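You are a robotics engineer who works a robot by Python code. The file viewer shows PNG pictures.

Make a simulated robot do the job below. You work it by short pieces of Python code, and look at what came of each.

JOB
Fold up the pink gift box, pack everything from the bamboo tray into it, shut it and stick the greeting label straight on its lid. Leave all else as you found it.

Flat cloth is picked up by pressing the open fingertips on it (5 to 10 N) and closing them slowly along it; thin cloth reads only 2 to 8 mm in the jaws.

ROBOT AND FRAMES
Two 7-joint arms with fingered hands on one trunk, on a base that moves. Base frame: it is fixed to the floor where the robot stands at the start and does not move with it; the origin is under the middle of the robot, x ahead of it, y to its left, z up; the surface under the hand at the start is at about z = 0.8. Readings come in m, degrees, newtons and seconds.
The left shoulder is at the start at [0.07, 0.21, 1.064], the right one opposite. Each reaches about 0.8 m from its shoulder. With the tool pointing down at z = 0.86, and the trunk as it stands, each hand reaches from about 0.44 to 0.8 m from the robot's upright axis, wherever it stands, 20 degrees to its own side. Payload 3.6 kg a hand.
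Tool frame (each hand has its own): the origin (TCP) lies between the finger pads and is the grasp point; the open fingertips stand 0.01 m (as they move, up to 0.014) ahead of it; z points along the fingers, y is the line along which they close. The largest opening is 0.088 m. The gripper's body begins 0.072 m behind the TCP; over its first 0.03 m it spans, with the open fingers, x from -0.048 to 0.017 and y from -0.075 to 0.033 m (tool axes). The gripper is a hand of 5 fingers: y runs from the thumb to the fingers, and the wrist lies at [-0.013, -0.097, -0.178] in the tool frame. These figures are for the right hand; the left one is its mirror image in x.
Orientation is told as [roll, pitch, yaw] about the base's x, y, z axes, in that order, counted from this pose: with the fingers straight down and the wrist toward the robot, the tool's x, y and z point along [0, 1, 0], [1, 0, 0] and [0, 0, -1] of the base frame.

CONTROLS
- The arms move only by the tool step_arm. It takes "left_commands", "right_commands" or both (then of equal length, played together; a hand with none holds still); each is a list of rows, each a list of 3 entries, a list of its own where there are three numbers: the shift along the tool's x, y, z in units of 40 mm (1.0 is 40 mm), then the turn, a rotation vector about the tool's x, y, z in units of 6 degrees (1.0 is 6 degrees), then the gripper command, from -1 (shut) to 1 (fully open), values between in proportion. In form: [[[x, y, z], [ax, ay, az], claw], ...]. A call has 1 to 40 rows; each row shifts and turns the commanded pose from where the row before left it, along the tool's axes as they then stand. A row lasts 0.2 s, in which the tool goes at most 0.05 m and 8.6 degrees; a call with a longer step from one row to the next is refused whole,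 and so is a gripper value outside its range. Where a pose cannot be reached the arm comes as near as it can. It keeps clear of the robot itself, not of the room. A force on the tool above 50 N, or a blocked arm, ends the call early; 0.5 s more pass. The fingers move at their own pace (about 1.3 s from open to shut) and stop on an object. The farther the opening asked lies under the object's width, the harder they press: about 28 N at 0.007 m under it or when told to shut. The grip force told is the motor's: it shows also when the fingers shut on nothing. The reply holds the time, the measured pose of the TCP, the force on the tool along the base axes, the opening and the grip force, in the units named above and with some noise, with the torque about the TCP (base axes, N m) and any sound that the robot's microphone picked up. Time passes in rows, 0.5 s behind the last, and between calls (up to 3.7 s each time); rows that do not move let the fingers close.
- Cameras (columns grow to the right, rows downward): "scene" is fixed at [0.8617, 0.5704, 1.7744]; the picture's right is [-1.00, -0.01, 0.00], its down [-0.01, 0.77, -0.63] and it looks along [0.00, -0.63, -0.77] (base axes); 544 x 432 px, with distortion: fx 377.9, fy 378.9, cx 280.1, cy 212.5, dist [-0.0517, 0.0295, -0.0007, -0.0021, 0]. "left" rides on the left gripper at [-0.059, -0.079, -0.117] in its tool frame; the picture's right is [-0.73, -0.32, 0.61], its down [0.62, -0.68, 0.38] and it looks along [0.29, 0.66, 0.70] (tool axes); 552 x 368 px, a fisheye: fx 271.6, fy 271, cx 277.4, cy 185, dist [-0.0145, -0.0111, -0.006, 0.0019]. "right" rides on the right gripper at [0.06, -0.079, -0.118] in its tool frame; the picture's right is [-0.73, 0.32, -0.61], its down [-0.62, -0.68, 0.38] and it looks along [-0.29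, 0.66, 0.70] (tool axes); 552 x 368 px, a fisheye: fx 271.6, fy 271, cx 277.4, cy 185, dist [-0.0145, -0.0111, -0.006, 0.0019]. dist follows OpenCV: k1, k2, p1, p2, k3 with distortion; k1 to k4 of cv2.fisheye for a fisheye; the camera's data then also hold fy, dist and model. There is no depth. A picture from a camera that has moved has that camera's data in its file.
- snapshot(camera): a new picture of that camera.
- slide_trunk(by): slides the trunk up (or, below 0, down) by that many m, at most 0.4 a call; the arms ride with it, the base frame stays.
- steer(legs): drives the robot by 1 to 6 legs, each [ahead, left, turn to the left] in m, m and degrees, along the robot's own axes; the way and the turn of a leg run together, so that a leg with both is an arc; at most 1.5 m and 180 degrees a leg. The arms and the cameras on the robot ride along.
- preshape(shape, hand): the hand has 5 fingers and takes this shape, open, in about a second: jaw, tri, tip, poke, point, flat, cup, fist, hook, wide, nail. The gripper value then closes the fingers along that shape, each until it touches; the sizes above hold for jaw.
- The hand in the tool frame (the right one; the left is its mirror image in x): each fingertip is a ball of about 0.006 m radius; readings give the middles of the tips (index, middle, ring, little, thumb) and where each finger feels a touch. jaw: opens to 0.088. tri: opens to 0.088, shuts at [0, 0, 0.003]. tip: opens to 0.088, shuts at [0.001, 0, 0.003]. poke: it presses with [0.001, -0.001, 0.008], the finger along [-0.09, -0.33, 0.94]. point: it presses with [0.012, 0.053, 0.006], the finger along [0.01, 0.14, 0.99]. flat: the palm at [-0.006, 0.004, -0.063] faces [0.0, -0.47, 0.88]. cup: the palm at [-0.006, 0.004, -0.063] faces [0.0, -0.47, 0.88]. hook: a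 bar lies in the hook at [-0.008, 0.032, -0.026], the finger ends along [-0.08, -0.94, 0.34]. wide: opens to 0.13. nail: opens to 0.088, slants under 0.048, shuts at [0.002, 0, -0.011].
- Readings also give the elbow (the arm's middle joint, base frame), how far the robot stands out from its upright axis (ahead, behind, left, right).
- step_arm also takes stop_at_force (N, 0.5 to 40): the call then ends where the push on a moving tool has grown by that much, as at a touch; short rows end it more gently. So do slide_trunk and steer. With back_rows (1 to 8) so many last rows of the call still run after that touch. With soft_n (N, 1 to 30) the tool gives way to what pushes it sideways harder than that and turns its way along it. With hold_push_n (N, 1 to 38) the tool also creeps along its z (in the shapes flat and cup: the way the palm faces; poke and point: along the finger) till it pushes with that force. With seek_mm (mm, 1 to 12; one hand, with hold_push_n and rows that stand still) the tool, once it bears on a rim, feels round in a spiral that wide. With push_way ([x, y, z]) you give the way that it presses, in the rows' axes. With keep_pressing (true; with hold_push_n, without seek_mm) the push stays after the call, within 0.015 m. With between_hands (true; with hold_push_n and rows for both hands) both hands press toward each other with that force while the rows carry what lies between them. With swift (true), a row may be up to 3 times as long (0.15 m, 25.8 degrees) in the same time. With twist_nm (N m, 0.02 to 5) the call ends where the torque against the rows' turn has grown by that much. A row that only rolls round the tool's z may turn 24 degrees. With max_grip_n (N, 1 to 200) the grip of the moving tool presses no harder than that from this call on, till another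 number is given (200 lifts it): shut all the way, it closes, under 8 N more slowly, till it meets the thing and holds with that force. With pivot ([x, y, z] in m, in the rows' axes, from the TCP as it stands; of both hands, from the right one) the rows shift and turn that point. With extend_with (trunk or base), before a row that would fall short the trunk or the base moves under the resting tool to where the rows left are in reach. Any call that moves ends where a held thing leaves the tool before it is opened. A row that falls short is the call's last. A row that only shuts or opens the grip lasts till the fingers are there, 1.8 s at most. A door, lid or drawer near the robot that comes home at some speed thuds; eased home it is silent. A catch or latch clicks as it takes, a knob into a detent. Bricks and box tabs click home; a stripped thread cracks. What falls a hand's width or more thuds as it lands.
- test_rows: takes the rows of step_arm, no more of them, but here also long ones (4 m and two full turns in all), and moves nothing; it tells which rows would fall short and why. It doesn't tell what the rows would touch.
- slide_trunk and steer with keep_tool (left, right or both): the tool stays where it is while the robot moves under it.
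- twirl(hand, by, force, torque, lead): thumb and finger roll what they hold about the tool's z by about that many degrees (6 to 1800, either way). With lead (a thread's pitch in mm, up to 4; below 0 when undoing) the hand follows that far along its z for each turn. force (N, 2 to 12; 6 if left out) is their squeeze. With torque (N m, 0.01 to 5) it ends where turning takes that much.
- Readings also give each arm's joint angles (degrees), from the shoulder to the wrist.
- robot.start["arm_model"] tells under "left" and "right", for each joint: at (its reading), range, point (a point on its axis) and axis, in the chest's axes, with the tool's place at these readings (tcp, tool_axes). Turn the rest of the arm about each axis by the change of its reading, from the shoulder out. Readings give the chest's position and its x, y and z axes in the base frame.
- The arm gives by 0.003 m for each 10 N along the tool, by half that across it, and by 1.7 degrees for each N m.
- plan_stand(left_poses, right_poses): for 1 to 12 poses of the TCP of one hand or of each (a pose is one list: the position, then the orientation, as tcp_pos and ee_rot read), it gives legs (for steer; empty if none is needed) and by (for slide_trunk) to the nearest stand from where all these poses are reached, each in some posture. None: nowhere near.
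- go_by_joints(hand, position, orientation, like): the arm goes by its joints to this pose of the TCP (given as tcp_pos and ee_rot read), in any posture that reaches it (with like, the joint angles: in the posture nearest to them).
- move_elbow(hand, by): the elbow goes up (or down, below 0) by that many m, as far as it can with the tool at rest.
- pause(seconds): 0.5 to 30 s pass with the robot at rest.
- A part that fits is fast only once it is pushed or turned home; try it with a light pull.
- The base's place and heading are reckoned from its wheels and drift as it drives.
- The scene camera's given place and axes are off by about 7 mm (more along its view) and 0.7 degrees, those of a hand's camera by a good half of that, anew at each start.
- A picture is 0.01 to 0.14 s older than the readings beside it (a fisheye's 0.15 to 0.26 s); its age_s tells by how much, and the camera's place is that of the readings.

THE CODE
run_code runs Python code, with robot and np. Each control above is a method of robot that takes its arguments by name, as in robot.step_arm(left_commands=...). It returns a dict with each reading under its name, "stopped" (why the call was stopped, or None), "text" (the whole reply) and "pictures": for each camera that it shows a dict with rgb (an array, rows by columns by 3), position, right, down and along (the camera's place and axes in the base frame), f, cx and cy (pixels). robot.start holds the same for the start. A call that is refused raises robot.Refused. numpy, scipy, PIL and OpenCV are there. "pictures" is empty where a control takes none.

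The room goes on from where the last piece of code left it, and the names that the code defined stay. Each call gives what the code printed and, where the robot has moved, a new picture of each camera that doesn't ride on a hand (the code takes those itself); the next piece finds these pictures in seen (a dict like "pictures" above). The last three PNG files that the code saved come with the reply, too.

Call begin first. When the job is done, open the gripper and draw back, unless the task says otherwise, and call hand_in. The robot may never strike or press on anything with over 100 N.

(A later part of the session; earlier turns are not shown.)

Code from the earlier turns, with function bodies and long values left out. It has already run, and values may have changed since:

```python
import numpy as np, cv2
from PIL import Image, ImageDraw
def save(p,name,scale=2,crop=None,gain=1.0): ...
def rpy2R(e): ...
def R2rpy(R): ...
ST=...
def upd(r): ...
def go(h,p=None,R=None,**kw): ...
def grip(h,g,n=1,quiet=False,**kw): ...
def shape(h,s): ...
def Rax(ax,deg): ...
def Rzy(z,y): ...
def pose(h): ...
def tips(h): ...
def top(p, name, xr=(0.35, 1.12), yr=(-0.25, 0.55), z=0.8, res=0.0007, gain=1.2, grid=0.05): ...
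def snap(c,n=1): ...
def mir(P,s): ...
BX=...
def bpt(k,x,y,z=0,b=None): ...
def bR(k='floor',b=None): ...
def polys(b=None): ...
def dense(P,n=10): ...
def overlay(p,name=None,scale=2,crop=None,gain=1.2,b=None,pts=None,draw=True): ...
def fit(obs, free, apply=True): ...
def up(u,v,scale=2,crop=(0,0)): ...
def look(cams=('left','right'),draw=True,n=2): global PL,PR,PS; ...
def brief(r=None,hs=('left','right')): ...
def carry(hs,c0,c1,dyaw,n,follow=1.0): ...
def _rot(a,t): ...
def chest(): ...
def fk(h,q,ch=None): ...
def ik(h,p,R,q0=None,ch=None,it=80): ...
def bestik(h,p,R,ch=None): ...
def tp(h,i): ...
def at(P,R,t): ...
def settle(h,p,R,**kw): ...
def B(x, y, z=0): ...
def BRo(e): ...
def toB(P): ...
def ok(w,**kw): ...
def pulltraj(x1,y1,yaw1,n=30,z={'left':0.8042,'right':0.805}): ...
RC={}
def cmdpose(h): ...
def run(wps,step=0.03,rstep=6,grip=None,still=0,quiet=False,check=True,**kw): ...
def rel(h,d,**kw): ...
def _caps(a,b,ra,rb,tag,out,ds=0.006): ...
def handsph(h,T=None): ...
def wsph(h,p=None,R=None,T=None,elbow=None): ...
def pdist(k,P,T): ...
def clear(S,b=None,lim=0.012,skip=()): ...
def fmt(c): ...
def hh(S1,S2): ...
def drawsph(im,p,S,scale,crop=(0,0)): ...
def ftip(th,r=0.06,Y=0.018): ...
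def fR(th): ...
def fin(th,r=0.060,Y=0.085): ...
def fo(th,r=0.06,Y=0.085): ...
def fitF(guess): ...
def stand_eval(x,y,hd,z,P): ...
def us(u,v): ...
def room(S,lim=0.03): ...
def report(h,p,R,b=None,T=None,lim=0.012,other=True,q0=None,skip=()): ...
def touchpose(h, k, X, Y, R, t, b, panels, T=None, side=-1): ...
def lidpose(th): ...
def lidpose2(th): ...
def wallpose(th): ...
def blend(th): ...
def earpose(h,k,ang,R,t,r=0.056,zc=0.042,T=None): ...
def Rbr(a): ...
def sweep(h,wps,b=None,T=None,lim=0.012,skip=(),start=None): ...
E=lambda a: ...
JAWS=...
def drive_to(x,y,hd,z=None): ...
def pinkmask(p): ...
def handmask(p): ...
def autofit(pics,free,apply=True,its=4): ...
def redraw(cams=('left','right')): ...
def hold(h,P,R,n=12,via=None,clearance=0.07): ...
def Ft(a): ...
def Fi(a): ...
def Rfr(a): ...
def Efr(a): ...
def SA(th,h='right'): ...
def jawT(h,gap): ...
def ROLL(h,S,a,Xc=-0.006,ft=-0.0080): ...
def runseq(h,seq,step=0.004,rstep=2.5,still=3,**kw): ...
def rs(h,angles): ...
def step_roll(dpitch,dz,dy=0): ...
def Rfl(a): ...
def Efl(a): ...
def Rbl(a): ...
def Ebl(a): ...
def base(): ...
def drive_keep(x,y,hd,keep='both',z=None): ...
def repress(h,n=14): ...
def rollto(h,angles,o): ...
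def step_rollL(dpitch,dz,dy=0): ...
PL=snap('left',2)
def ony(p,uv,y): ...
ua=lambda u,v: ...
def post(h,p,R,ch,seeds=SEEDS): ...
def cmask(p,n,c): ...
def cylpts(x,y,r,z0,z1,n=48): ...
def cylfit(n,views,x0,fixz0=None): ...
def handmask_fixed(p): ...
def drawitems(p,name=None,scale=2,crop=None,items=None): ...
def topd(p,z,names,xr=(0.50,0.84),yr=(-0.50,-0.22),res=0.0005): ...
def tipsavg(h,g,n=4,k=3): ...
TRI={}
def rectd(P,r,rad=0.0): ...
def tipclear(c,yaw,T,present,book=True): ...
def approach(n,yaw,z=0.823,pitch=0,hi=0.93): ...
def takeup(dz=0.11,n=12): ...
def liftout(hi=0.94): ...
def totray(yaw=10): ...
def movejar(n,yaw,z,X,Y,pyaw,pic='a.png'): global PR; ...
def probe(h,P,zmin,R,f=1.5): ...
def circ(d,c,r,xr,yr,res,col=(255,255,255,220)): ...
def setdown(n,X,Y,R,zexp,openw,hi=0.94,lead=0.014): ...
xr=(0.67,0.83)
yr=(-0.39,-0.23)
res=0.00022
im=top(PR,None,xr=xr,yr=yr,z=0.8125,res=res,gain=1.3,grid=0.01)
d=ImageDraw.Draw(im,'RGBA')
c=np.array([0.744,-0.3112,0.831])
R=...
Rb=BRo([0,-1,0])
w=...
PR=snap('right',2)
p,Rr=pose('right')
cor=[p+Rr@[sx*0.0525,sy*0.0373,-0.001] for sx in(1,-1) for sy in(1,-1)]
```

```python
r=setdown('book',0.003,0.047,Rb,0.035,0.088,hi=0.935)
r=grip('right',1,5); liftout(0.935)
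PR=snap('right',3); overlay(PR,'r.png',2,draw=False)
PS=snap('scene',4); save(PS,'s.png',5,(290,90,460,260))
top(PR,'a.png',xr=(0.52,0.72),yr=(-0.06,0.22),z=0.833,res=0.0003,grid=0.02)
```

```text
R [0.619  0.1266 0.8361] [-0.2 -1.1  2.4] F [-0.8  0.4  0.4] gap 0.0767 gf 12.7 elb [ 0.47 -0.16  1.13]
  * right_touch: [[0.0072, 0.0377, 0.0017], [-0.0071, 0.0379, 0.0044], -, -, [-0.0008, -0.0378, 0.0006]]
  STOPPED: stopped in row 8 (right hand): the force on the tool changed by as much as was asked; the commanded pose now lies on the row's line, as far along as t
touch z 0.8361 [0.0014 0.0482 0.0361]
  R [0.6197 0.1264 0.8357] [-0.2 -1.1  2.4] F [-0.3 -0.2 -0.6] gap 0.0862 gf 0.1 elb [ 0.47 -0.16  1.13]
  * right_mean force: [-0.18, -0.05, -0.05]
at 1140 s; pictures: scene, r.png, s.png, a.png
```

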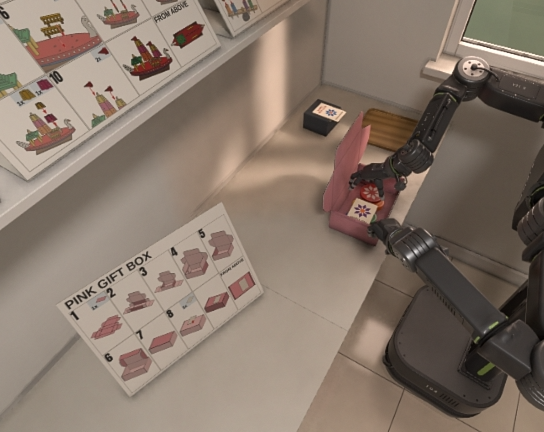

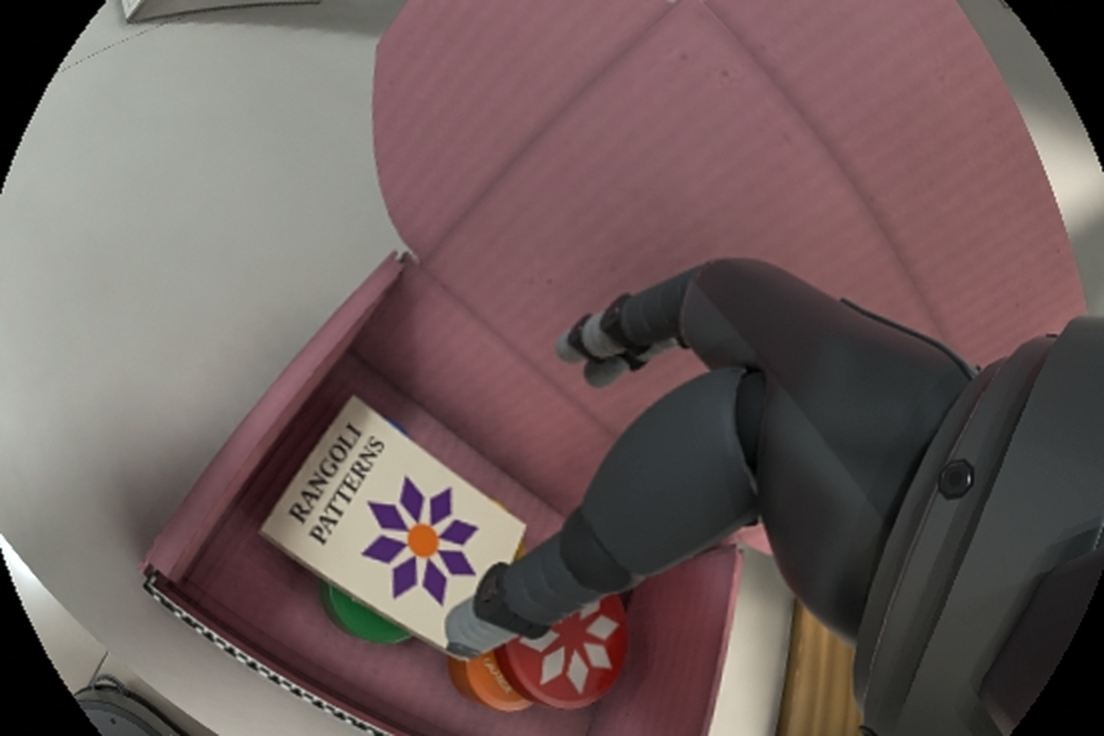

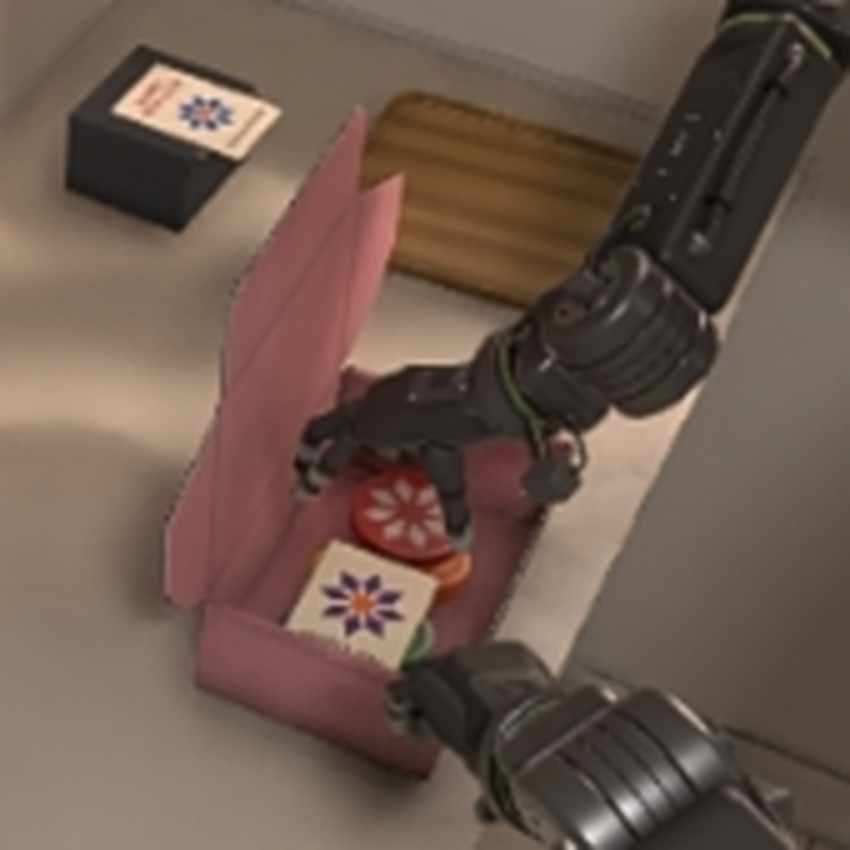

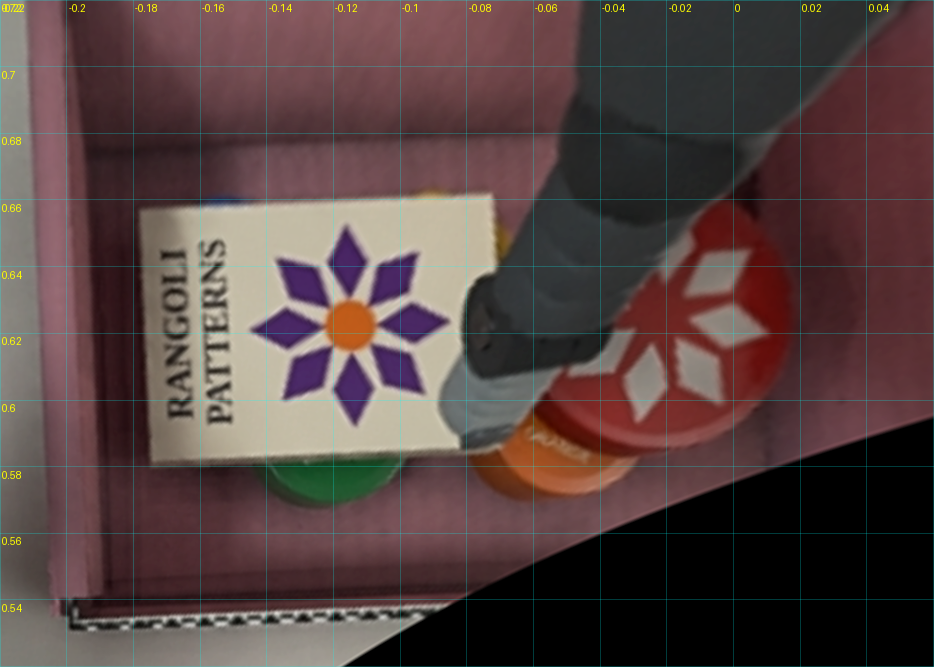

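```python
print(ST['left_joint angles'],ST['right_joint angles'])
TRIO={'right':TRI[0.088].copy(),'left':TRI[0.088]*[-1,1,1]}
def Rwing(h,th,tilt=25):
    sg=1 if h=='right' else -1
    a=np.interp(th,[0,40,128],[0,0,22])
    R=Rzy([0,sg*np.cos(np.radians(tilt)),-np.sin(np.radians(tilt))],[1,0,0])
    return Rax([0,0,1],BX['yaw']-sg*a)@R
def Wp(h,th,hh_=0.054,r=0.046,lid=None):
    k='Wr' if h=='right' else 'Wl'; sg=-1 if h=='right' else 1; b=dict(BX); b[k]=th
    if lid is not None: b['lid']=lid
    R=Rwing(h,th); t=TRIO[h][:2].mean(0)
    p,off=touchpose(h,k,0.157+hh_,sg*(0.112+r),R,t,b,[k],TRIO[h]); return p,R,b,off
def HOLDP(h): return (B(-0.010,0.04,0.046),BRo([0,-4.5,-60])) if h=='left' else (B(-0.003,-0.052,0.048),BRo([0,-4.5,60]))
P=[('right',*Wp('right',t)[:2]) for t in(0,60,128)]+[('left',*HOLDP('left'))]+[('left',*Wp('left',t)[:2]) for t in(0,60,128)]+[('right',*HOLDP('right'))]
for s in [(0.0,0.10,0,1.14),(0.03,0.10,0,1.14),(0.03,0.10,0,1.08),(0.0,0.10,0,1.08),(-0.03,0.10,0,1.10)]: stand_eval(*s,P)
ch=(np.array([0.0,0.10,1.12]),Rax([0,0,1],0))
for h,p,R in P:
    print(h,p.round(3),R2rpy(R).round())
    for q,m,el in post(h,p,R,ch): print('     ',np.degrees(q).round(),round(m),el.round(2))
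```

```text
[94.0, 108.2, -98.5, 134.8, -73.2, 44.0, 150.7] [96.3, 0.7, -109.4, 95.4, 54.2, -72.0, 99.1]
(0.0, 0.1, 0, 1.14)    31    49    45    41    50    52    41    35
(0.03, 0.1, 0, 1.14)    36    53    37    42    54    44    33    38
(0.03, 0.1, 0, 1.08)    37    51    33    37    54    39    29    33
(0.0, 0.1, 0, 1.08)    32    49    41    36    49    47    36    31
(-0.03, 0.1, 0, 1.1)    26    47    50    35    46    57    41    34
right [ 0.681 -0.08   0.934] [65. -0.  3.]
      [ 56.  34. -42.  55. 112. -51.   8.] 30 [ 0.3  -0.27  0.99]
      [  90.   39. -120.   55.   17.   38.  150.] 22 [ 0.32 -0.28  1.11]
right [ 0.63  -0.064  0.936] [65.  0. -2.]
      [ 53.  49. -54.  82. 111. -31.  26.] 50 [ 0.25 -0.33  1.  ]
      [ 40.  38. -28.  82.  91. -46.  30.] 35 [ 0.25 -0.29  0.95]
      [  96.   50. -123.   82.   28.   19.  138.] 24 [ 0.28 -0.33  1.13]
right [0.623 0.003 0.937] [ 65.   0. -19.]
      [ 53.  47. -62. 101.  33. -28. 109.] 43 [ 0.26 -0.32  0.99]
      [ 31.  29. -27. 101.  41. -44.  75.] 37 [ 0.23 -0.25  0.9 ]
      [ 105.   42. -134.  101.  154.   25.   27.] 10 [ 0.31 -0.3   1.16]
left [0.608 0.118 0.846] [  0.  -4. -57.]
      [ 77.  26. -89.  75.  87. -42. -11.] 39 [0.35 0.42 1.06]
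      [ 104.   15. -137.   75.  -28.   16.  139.] 10 [0.37 0.37 1.17]
      [ 62.  22. -62.  75.  70. -57. -15.] 24 [0.33 0.4  0.99]
      [  53.   16.  -46.   75. -120.   66.  160.] 12 [0.32 0.38 0.96]
left [0.665 0.242 0.934] [-65.   0.   3.]
      [ 56.  41. -55.  73. 109. -32.  25.] 49 [0.28 0.5  1.  ]
      [ 45.  32. -31.  73.  88. -46.  28.] 35 [0.28 0.46 0.95]
      [  95.   42. -123.   73.   31.   20.  139.] 24 [0.31 0.5  1.12]
left [0.616 0.221 0.936] [-65.   0.   8.]
      [ 70.  53. -84.  94.  83. -11.  68.] 50 [0.26 0.54 1.05]
      [ 44.  45. -46.  94.  76. -30.  58.] 50 [0.24 0.51 0.97]
      [ 32.  30. -20.  94.  66. -48.  48.] 33 [0.23 0.45 0.9 ]
      [  86.   52. -107.   94.   53.   -1.  108.] 40 [0.28 0.54 1.1 ]
      [  88.   52. -109.   94.  114.    1.   48.] 38 [0.28 0.54 1.1 ]
left [0.615 0.154 0.937] [-65.  -0.  25.]
      [ 45.  37. -54. 105.  18. -42. 116.] 39 [0.26 0.48 0.95]
      [ 27.  17. -24. 105.  22. -52.  81.] 29 [0.23 0.39 0.87]
      [ 114.   25. -147.  105.  164.   41.   37.] 0 [0.34 0.43 1.21]
right [0.62  0.026 0.848] [ 0. -4. 63.]
      [ 75.  30. -83.  70.  99. -47. -33.] 34 [ 0.34 -0.24  1.05]
      [  95.   27. -120.   70.  -44.   31.  134.] 27 [ 0.35 -0.22  1.13]
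      [ 65.  28. -65.  70.  85. -57. -32.] 24 [ 0.33 -0.23  1.01]
      [ 64.  27. -63.  70. -95.  58. 148.] 23 [ 0.33 -0.23  1.01]
at 1140 s; pictures: none, as the robot has not moved
```

```python
run({'right':[(np.array([0.60,0.05,0.99]),rpy2R([0,-12,10])),(np.array([0.60,-0.17,1.0]),rpy2R([10,-20,15]))]},step=0.025,quiet=True)
run({'left':[(np.array([0.58,0.30,1.06]),rpy2R([0,-12,-52]))]},step=0.025,quiet=True)
drive_to(0.02,0.10,0)
r=upd(robot.slide_trunk(by=float(1.135-chest()[0][2]),keep_tool='both')); RC.clear(); brief(r)
look(); autofit([PL,PR],['x','y','yaw'],its=4); autofit([PL,PR],['x','y','yaw','F','B','lid','Wr','Wl','tuck'],its=3); redraw()
```

```text
None
  L [0.4584 0.3881 1.0606] [ -0.2 -11.7 -47. ] F [ 0.5 -0.1  0.7] gap 0.0296 gf 0.0 elb [0.12 0.62 1.19]
  R [ 0.5207 -0.0786  0.9997] [ 10.1 -20.1  20.3] F [0.3 0.3 0.3] gap 0.0862 gf 0.1 elb [ 0.22 -0.39  1.22]
[0.0251 0.0998 1.1909] 0.1999999999999993
  L [0.4583 0.388  1.0622] [ -0.2 -11.7 -47. ] F [0.8 1.5 0.4] gap 0.0296 gf 0.1 elb [0.12 0.62 1.15]
  R [ 0.5227 -0.0805  1.0013] [ 10.1 -20.1  20.3] F [-0.5  0.4 -0.4] gap 0.0862 gf 0.0 elb [ 0.21 -0.39  1.19]
{'x': 0.6204, 'y': 0.0771, 'yaw': 1.8} n [244, 233] med 0.8
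{'x': 0.6206, 'y': 0.077, 'yaw': 1.8, 'F': 87.1, 'B': 83.9, 'lid': 3.2, 'Wr': 11.1, 'Wl': 3.6, 'tuck': 4.2} n [249, 231] med 0.73
at 1150 s; pictures: scene, s.png, l.png, r.png
```

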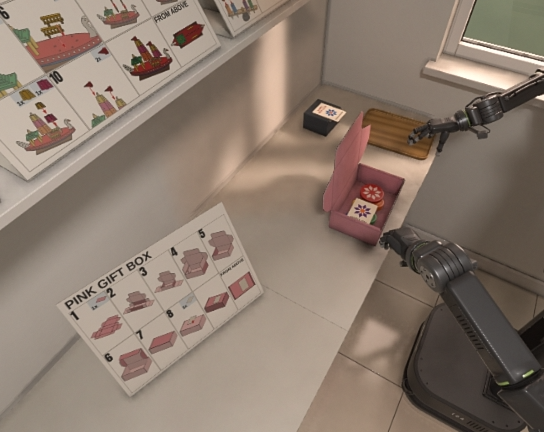

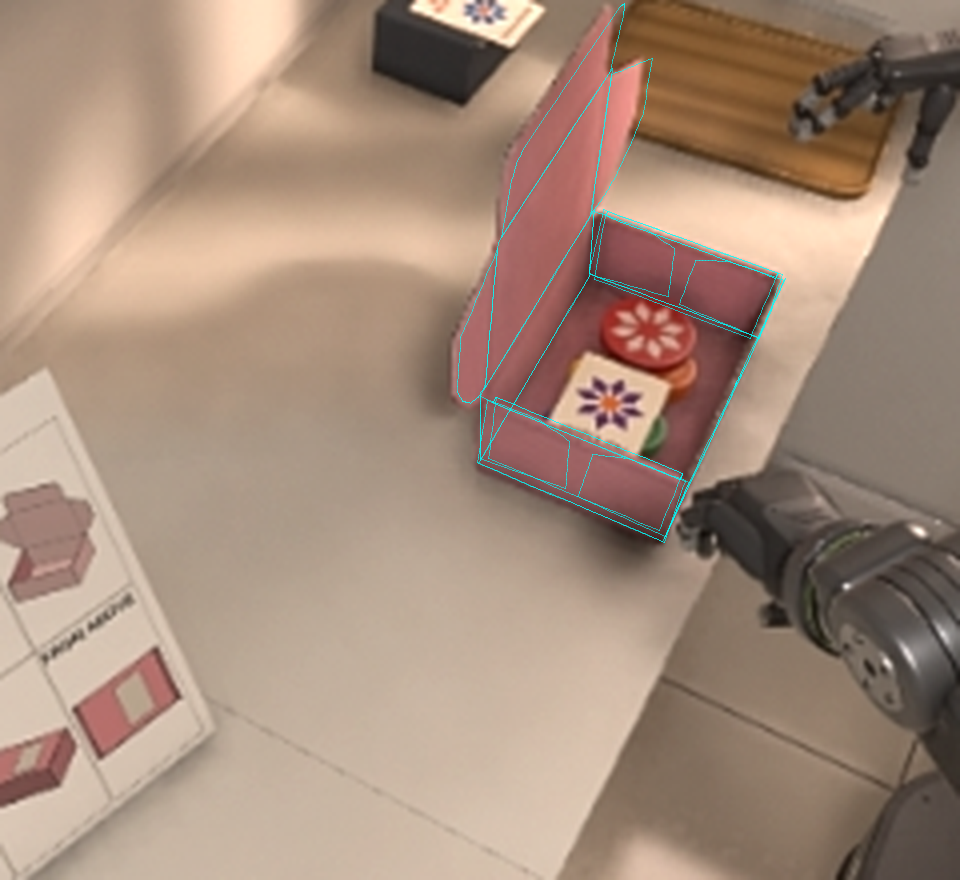

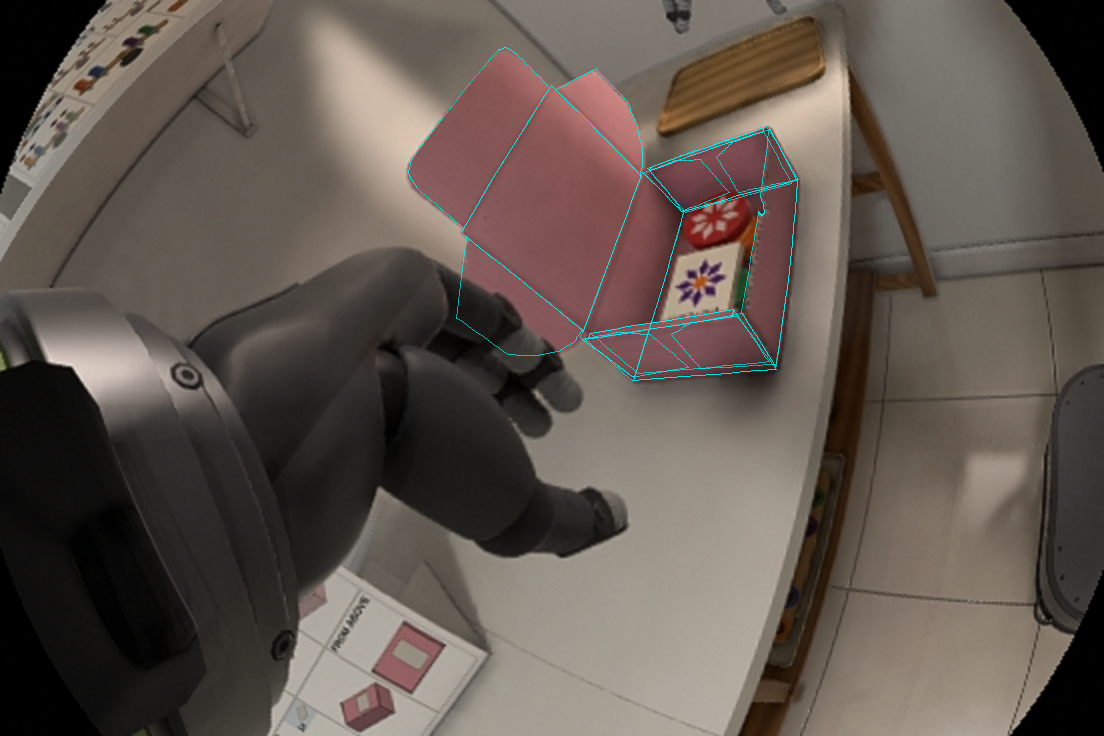

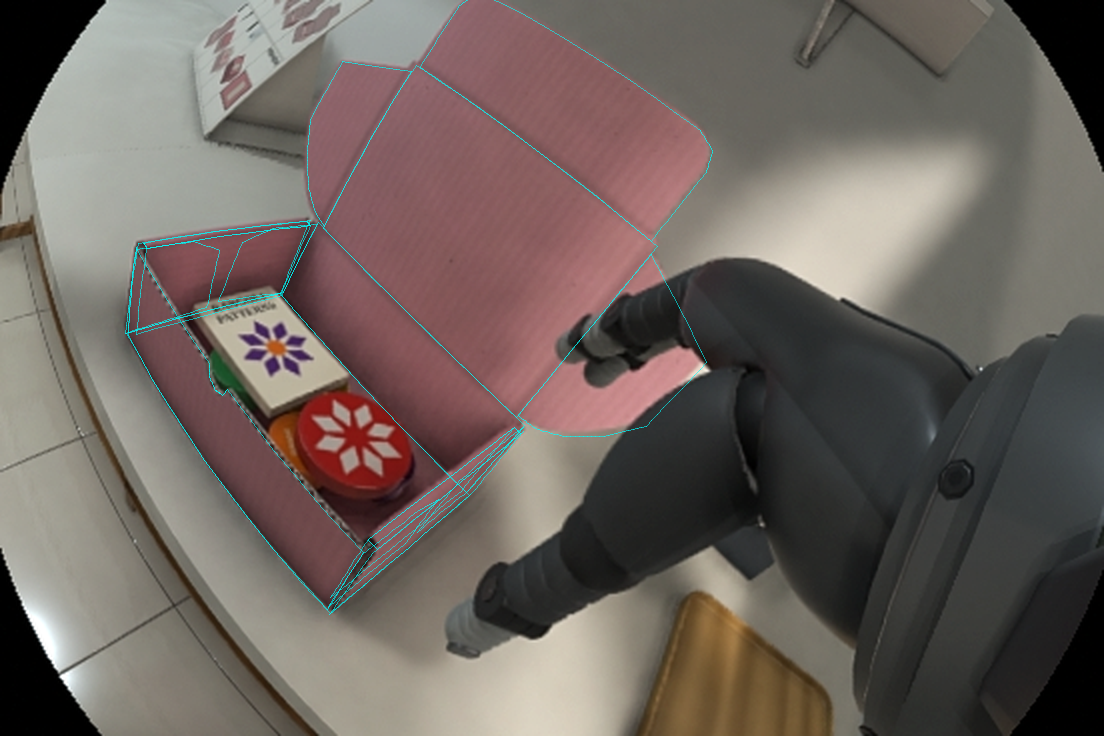

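```python
BX.update(B=86.5,lid=0,tuck=0,Wr=7,Wl=0)
autofit([PL,PR],['x','y','yaw','lid'],its=3)
grip('left',-1,1,max_grip_n=10,quiet=True)
P,R=HOLDP('left')
wl=[(P+[-0.03,0.04,0.12],R),(P+[0,0,0.06],R),(P+[0,0,0.006],R)]
sweep('left',wl,T=JAWS['left'],lim=0.03); print(ok({'left':wl}))
SL=wsph('left',P,R,JAWS['left']); print(fmt(clear(SL,dict(BX,lid=14),lim=0.03)))
for t in(7,20,40,60,90,110,128):
    p,R,b,off=Wp('right',t); print(t,p.round(3),round(off,4),hh(SL,wsph('right',p,R,TRIO['right'])),end=' '); report('right',p,R,b,T=TRIO['right'],other=False,lim=0.02)
p,R,b,off=Wp('right',7); Xd=bR()[:,0]; Yd=bR()[:,1]
wr=[(p-Yd*0.06+Xd*0.008+[0,0,0.02],R),(p+Xd*0.008,R)]
sweep('right',wr); print(ok({'right':wr+[Wp('right',t)[:2] for t in(20,40,60,90,110,128)]}))
```

```text
{'x': 0.6206, 'y': 0.0771, 'yaw': 1.7, 'lid': 0.3} n [249, 227] med 0.75
sweep ik 0 |  | palm-index:156
True

7 [ 0.669 -0.084  0.934] 0.0117 index-thumb:170 ik  26 | Wr/index:0 Wr/middle:6 | 
20 [ 0.655 -0.083  0.935] 0.0088 index-thumb:170 ik  25 | Wr/index:0 Wr/middle:4 | 
40 [ 0.64  -0.079  0.936] 0.0095 index-thumb:167 ik  25 | Wr/index:0 Wr/middle:6 | 
60 [ 0.627 -0.065  0.937] 0.0098 index-thumb:151 ik  25 | Wr/index:0 Wr/middle:6 | 
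90 [ 0.616 -0.037  0.937] 0.0099 index-thumb:122 ik  43 | Wr/index:0 Wr/middle:6 | 
110 [ 0.616 -0.016  0.937] 0.0096 palm-thumb:99 ik  38 | Wr/index:0 Wr/middle:6 | 
128 [0.621 0.002 0.937] 0.0092 palm-thumb:76 ik  37 | Wr/index:0 Wr/middle:5 | 
sweep ik 19 | Wr/index:8 | index-index:443
True
at 1152 s; pictures: scene
```

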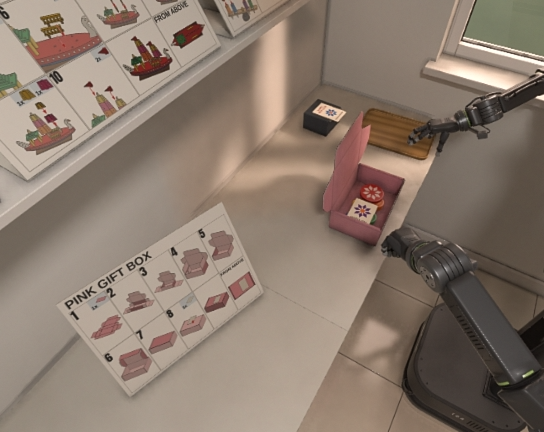

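```python
P,R=HOLDP('left')
run({'left':wl},step=0.015,still=1,quiet=True)
r=go('left',still=8,hold_push_n=12,push_way=(R.T@[0,0,-1.]).tolist())
def Wq(h,t,**k): return Wp(h,t,r=0.05,**k)[:2]
p,R=Wq('right',7)
r=run({'right':[(p-Yd*0.06+Xd*0.008+[0,0,0.02],R),(p+Xd*0.008,R)]},step=0.015,rstep=5,still=2)
r=run({'right':[Wq('right',t) for t in(7,20,32,45)]},step=0.003,rstep=2,still=3,stop_at_force=8)
BX['Wr']=35; BX['lid']=8
look()
```

```text
L [0.6076 0.1176 0.8454] [  0.   -4.6 -58.1] F [ 0.3  0.1 11.2] gap 0.0001 gf 10.3 elb [0.39 0.41 1.15]
  * left_mean force: [0.44, 0.09, 9.94]
  * left_touch: [[-0.0063, 0.0054, 0.0065], -, -, -, -]
  R [ 0.6761 -0.0891  0.9355] [65.1  0.2  1.8] F [0.6 0.4 0.1] gap 0.0862 gf 0.1 elb [ 0.3  -0.32  1.05]
  * left_touch: [[-0.006, 0.0066, 0.0071], -, -, -, -]
  * right_mean force: [0.25, 0.02, -0.08]
  R [ 0.6346 -0.0801  0.9364] [65.2  0.3  0.2] F [ 1.5 -1.1 -1. ] gap 0.0852 gf 0.1 elb [ 0.27 -0.35  1.05]
  * left_touch: [[-0.0065, 0.0051, 0.0068], -, -, -, -]
  * right_mean force: [0.59, -2.92, -1.07]
  * right_touch: [[0.0075, 0.0399, 0.0058], -, -, -, -]
at 1170 s; pictures: scene, s.png, l.png, r.png
```

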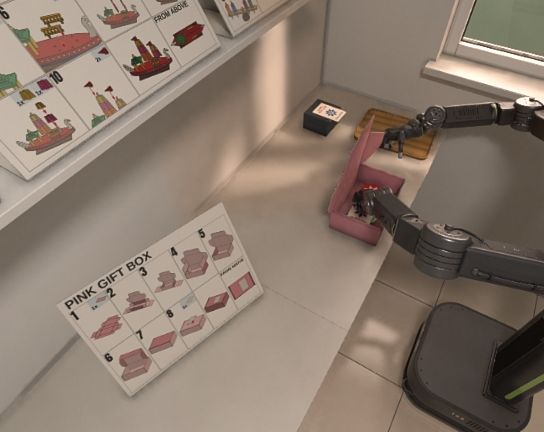

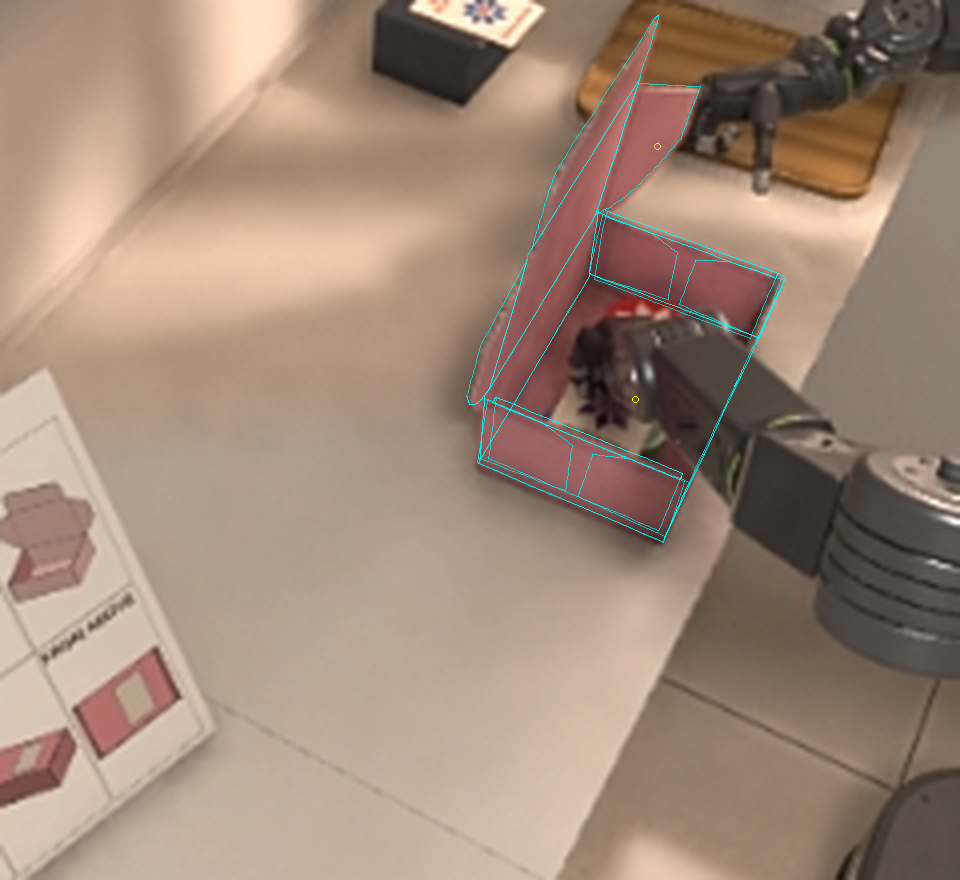

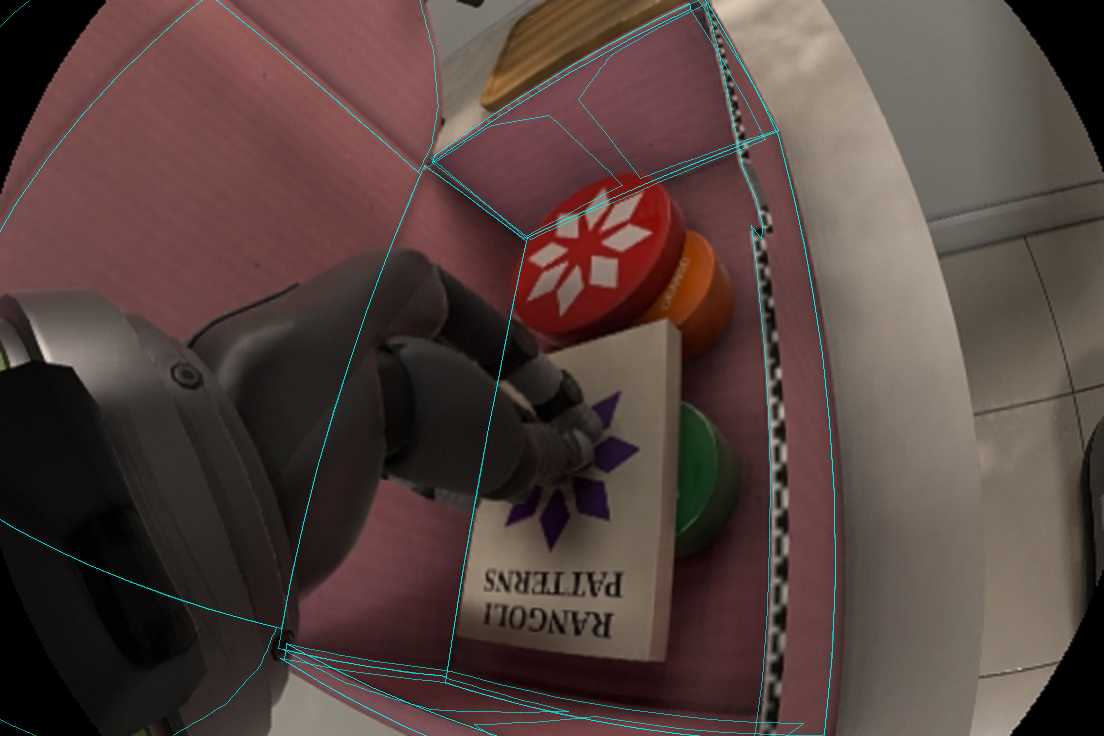

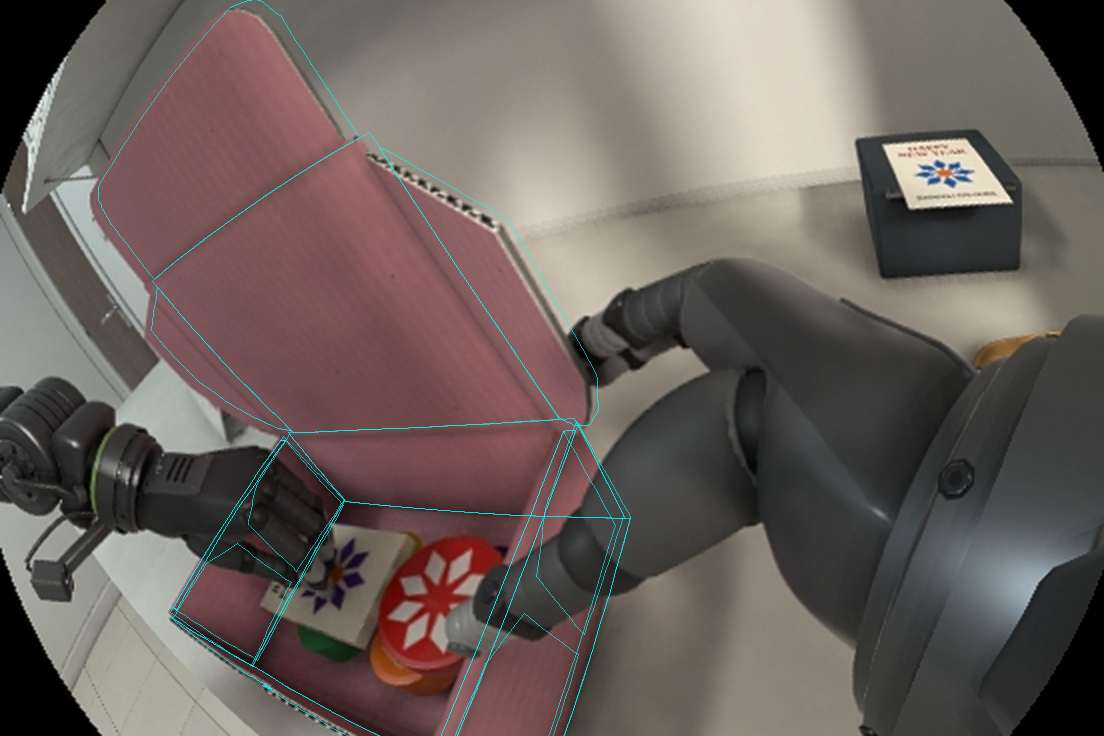

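```python
BX['lid']=0
r=run({'right':[Wq('right',t) for t in(60,75,90,105)]},step=0.003,rstep=2,still=2,stop_at_force=8)
if not r['stopped']: r=run({'right':[Wq('right',t) for t in(116,127)]},step=0.003,rstep=2,still=4,stop_at_force=8)
PR1=snap('right',2); overlay(PR1,'a.png',2,b=dict(BX,Wr=127))
r=run({'right':[Wq('right',t) for t in(110,95,80,70)]},step=0.005,rstep=3,still=3)
BX['Wr']=90
PL=snap('left',2); PR=snap('right',2); overlay(PL,'l.png',2); overlay(PR,'r.png',2)
```

```text
R [ 0.6119 -0.0221  0.9371] [ 65.2   0.  -14.7] F [ 0.1 -2.2  1.3] gap 0.0868 gf 0.0 elb [ 0.3  -0.34  1.16]
  * left_touch: [[-0.006, 0.0047, 0.0069], -, -, -, -]
  * right_mean force: [-1.17, -2.6, -0.06]
  * right_touch: [[0.0101, 0.0423, 0.0091], -, -, -, -]
  R [0.6184 0.0033 0.9383] [ 64.7  -0.3 -20.1] F [-1.2 -2.5  0.4] gap 0.0849 gf 0.1 elb [ 0.33 -0.31  1.18]
  * left_touch: [[-0.0055, 0.005, 0.0068], -, -, -, -]
  * right_mean force: [-1.97, -1.83, 0.28]
  * right_touch: [[0.0097, 0.045, 0.0089], -, -, -, -]
  R [ 0.6212 -0.0573  0.9373] [65.2 -0.2 -5.7] F [-0.2 -0.7  0.1] gap 0.0864 gf 0.0 elb [ 0.26 -0.36  1.07]
  * left_touch: [[-0.0058, 0.0058, 0.0071], -, -, -, -]
  * right_mean force: [0.05, -0.14, 0.39]
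at 1182 s; pictures: scene, a.png, l.png, r.png
```

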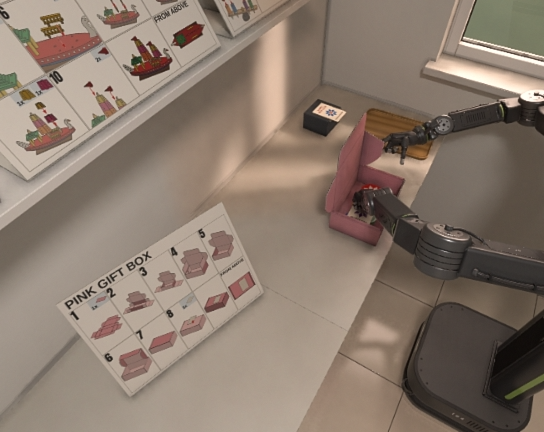

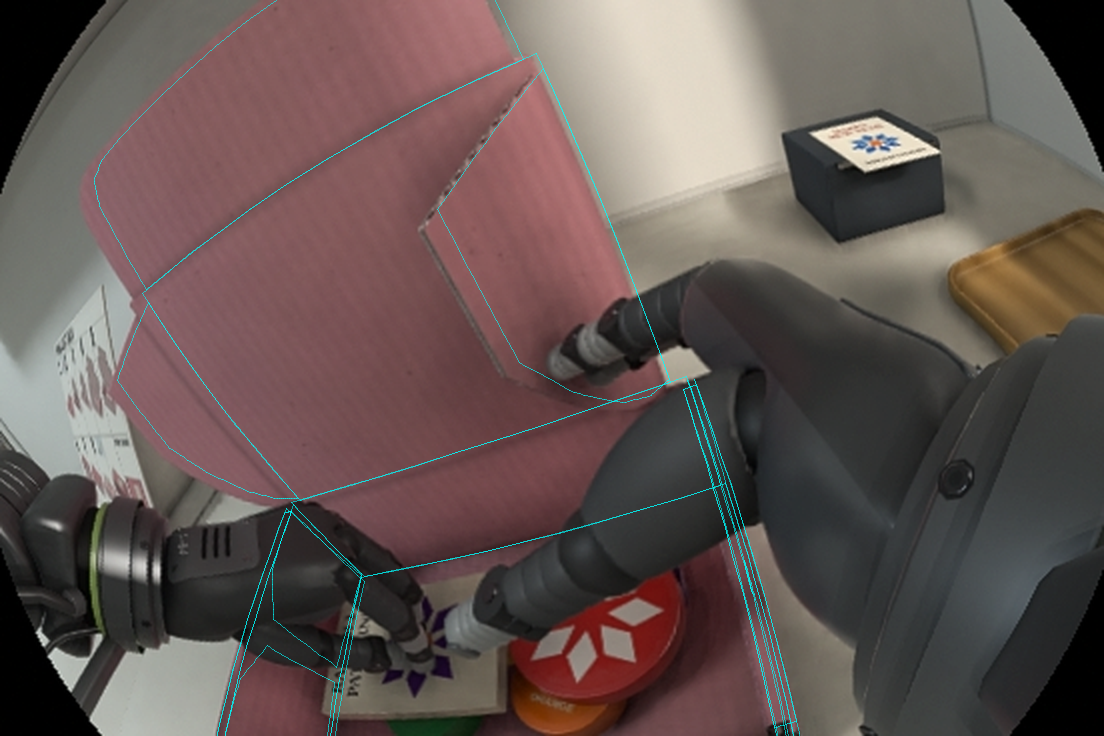

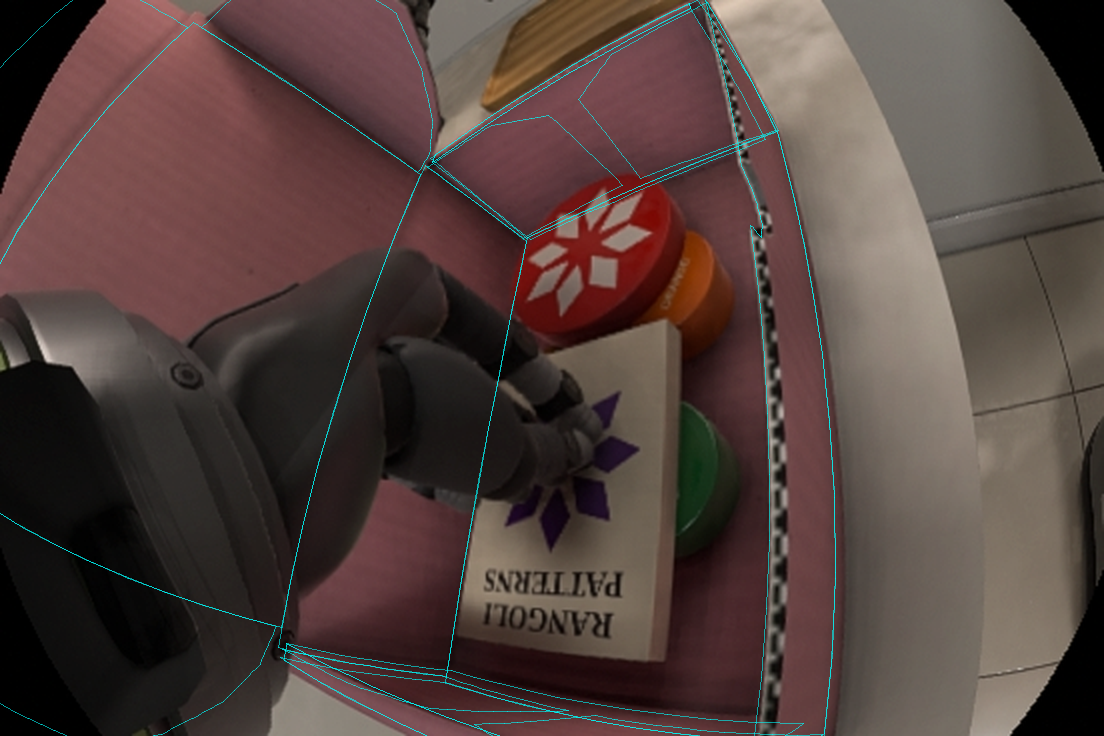

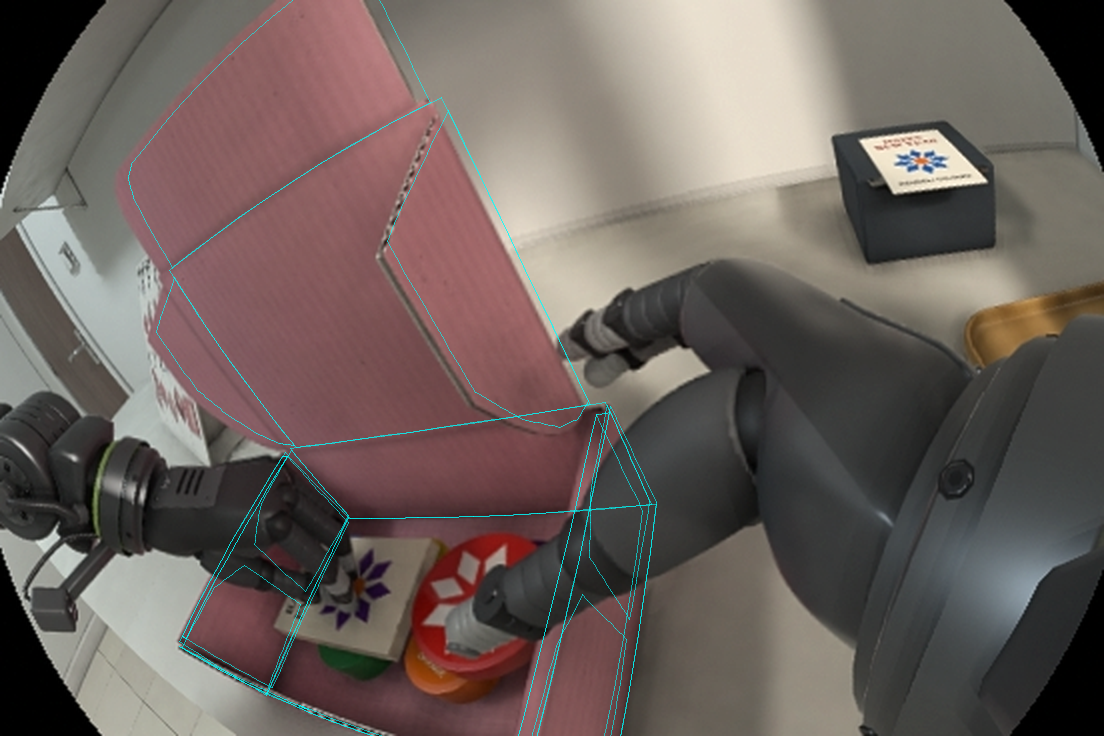

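```python
fit([(PR,up(380,256),'Wr',0.280,-0.181),(PR,up(468,402),'Wr',0.224,-0.181),(PR,up(163,270),'lid',0.310,0.112),(PR,up(437,113),'Wr',0.304,-0.112)],['lid','Wr'])
for P,R in ((B(-0.003,-0.052,0.048),BRo([0,-4.5,60])),(B(-0.012,-0.045,0.048),BRo([0,-8,45])),(B(-0.012,0.02,0.046),BRo([0,-8,50])),(B(-0.012,0.02,0.046),BRo([0,-8,65]))):
    S=wsph('right',P,R,JAWS['right']); print(toB(P).round(3),fmt(clear(S,dict(BX,lid=12),lim=0.03)),'|',fmt(clear(S,dict(BX,Wl=128),lim=0.03)),[hh(S,wsph('left',*Wq('left',t),TRIO['left'])) for t in(90,128)]); report('right',P,R,T=JAWS['right'],other=False)
```

```text
{'lid': np.float64(1.7912), 'Wr': np.float64(92.1396)} res [1.  1.2 2.4 3.1]
[-0.003 -0.052  0.048] Wr/wrist:-10 Wr/palm:-7 Tr/thumb:24 Ir/thumb:24 Fr/thumb:29 | Wr/palm:4 Wr/wrist:5 Tr/thumb:24 Ir/thumb:24 Fr/thumb:29 ['index-thumb:137', 'palm-thumb:90']
ik  35 | Wr/palm:4 Wr/wrist:5 | 
[-0.012 -0.045  0.048] Wr/palm:14 Wr/wrist:19 | Wr/palm:25 ['palm-thumb:131', 'palm-thumb:83']
ik  47 |  | 
[-0.012  0.02   0.046]  |  ['palm-thumb:74', 'palm-thumb:33']
ik  47 |  | 
[-0.012  0.02   0.046] Wr/wrist:11 | Wr/wrist:30 ['palm-thumb:72', 'palm-thumb:32']
ik  38 |  |
at 1182 s; pictures: none, as the robot has not moved
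```

```python
BX['lid']=1
p,R=pose('left'); pw,Rw=Wq('left',0)
wl=[(p+[0,0,0.05],R),(p+[-0.03,0.06,0.11],R),(pw+Yd*0.08+Xd*(-0.03)+[0,0,0.03],Rw)]
sweep('left',wl,lim=0.02); r=run({'left':wl},step=0.02,rstep=5,quiet=True)
shape('left','tri')
p,R=pose('right'); P=B(-0.012,0.02,0.046); Rh=BRo([0,-8,50])
grip('right',-1,1,max_grip_n=8,quiet=True)
TS=TRI[0.05].copy(); TS[:2,1]=0.006; TS[4,1]=-0.006
wr=[(p-Xd*0.05-Yd*0.02+[0,0,0.02],R),(B(-0.06,-0.02,0.15),Rh),(P+[0,0,0.06],Rh),(P+[0,0,0.006],Rh)]
wst=sweep('right',wr,lim=0.02,T=TS); print(ok({'right':wr}))
```

```text
sweep ik 6 |  | index-thumb:138
sweep ik 31 |  | index-thumb:193
True
at 1195 s; pictures: scene
```

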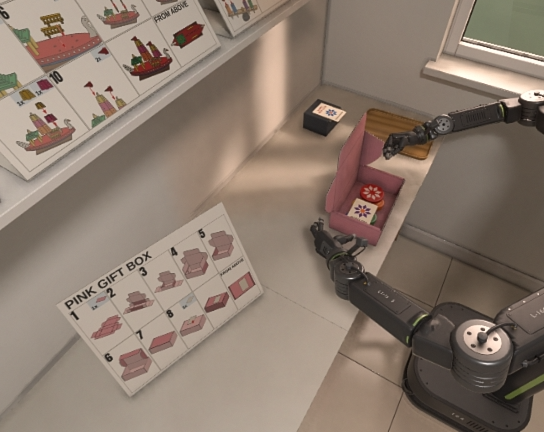

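```python
run({'right':wr},step=0.015,rstep=5,still=1,quiet=True)
r=go('right',still=8,hold_push_n=12,push_way=(Rh.T@[0,0,-1.]).tolist())
print(np.array(ST['left_fingertips']))
pw,Rw=Wq('left',0)
wl=[(pw+Yd*0.06+Xd*0.008+[0,0,0.02],Rw),(pw+Xd*0.008,Rw)]
sweep('left',wl); r=run({'left':wl},step=0.015,rstep=5,still=2)
r=run({'left':[Wq('left',t) for t in(0,15,30,45,60)]},step=0.003,rstep=2,still=2,stop_at_force=8)
if not r['stopped']: r=run({'left':[Wq('left',t) for t in(75,90,105,116,126)]},step=0.003,rstep=2,still=4,stop_at_force=8)
PL1=snap('left',2); overlay(PL1,'a.png',2,b=dict(BX,Wl=126))
if not r['stopped']: r=run({'left':[Wq('left',t) for t in(110,95,80,70)]},step=0.005,rstep=3,still=3)
BX['Wl']=90
PL=snap('left',2); PR=snap('right',2); overlay(PL,'l.png',2); overlay(PR,'r.png',2)
```

```text
R [0.6074 0.0972 0.8444] [-0.2 -8.  52. ] F [-2.1 -1.6 11.1] gap 0.0 gf 8.6 elb [ 0.38 -0.22  1.11]
  * right_mean force: [-1.19, -1.2, 9.64]
  * right_touch: [-, -, -, -, [0.0012, -0.0034, 0.0061]]
[[-0.0069  0.048   0.0028]
 [ 0.0064  0.05    0.0032]
 [ 0.0206 -0.0065 -0.0457]
 [ 0.0302 -0.0068 -0.052 ]
 [-0.0004 -0.0497  0.0006]]
sweep ik 18 | Wl/index:8 | thumb-index:119
  L [0.6738 0.2449 0.9337] [-65.1  -0.3   1.5] F [ 0.8 -0.2  0.1] gap 0.0817 gf 0.0 elb [0.32 0.52 1.1 ]
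  * left_mean force: [-0.14, -0.06, -0.03]
  * right_touch: [-, -, -, -, [0.0004, -0.0031, 0.005]]
  L [0.6143 0.223  0.9356] [-64.7   0.1   7. ] F [ 2.7  2.8 -1. ] gap 0.0803 gf 0.1 elb [0.28 0.55 1.1 ]
  * left_mean force: [3.47, 1.16, -0.81]
  * left_touch: [[-0.0069, 0.0397, 0.007], -, -, -, -]
  * right_touch: [-, -, -, -, [0.0006, -0.0029, 0.0055]]
  L [0.6121 0.1528 0.9381] [-65.   -0.1  23.4] F [-0.6  2.4 -0.2] gap 0.08 gf 0.1 elb [0.3  0.51 1.05]
  * left_mean force: [0.62, 2.64, 0.6]
  * left_touch: [[-0.0094, 0.0471, 0.0083], -, -, -, -]
  * right_touch: [-, -, -, -, [0.0011, -0.0038, 0.0061]]
  L [0.611  0.212  0.9366] [-65.2  -0.1   9.3] F [-0.1  0.4  0.5] gap 0.0812 gf 0.0 elb [0.28 0.55 1.09]
  * left_mean force: [0.07, 0.15, -0.07]
  * right_touch: [-, -, -, -, [0.0016, -0.0034, 0.0063]]
at 1227 s; pictures: scene, a.png, l.png, r.png
```

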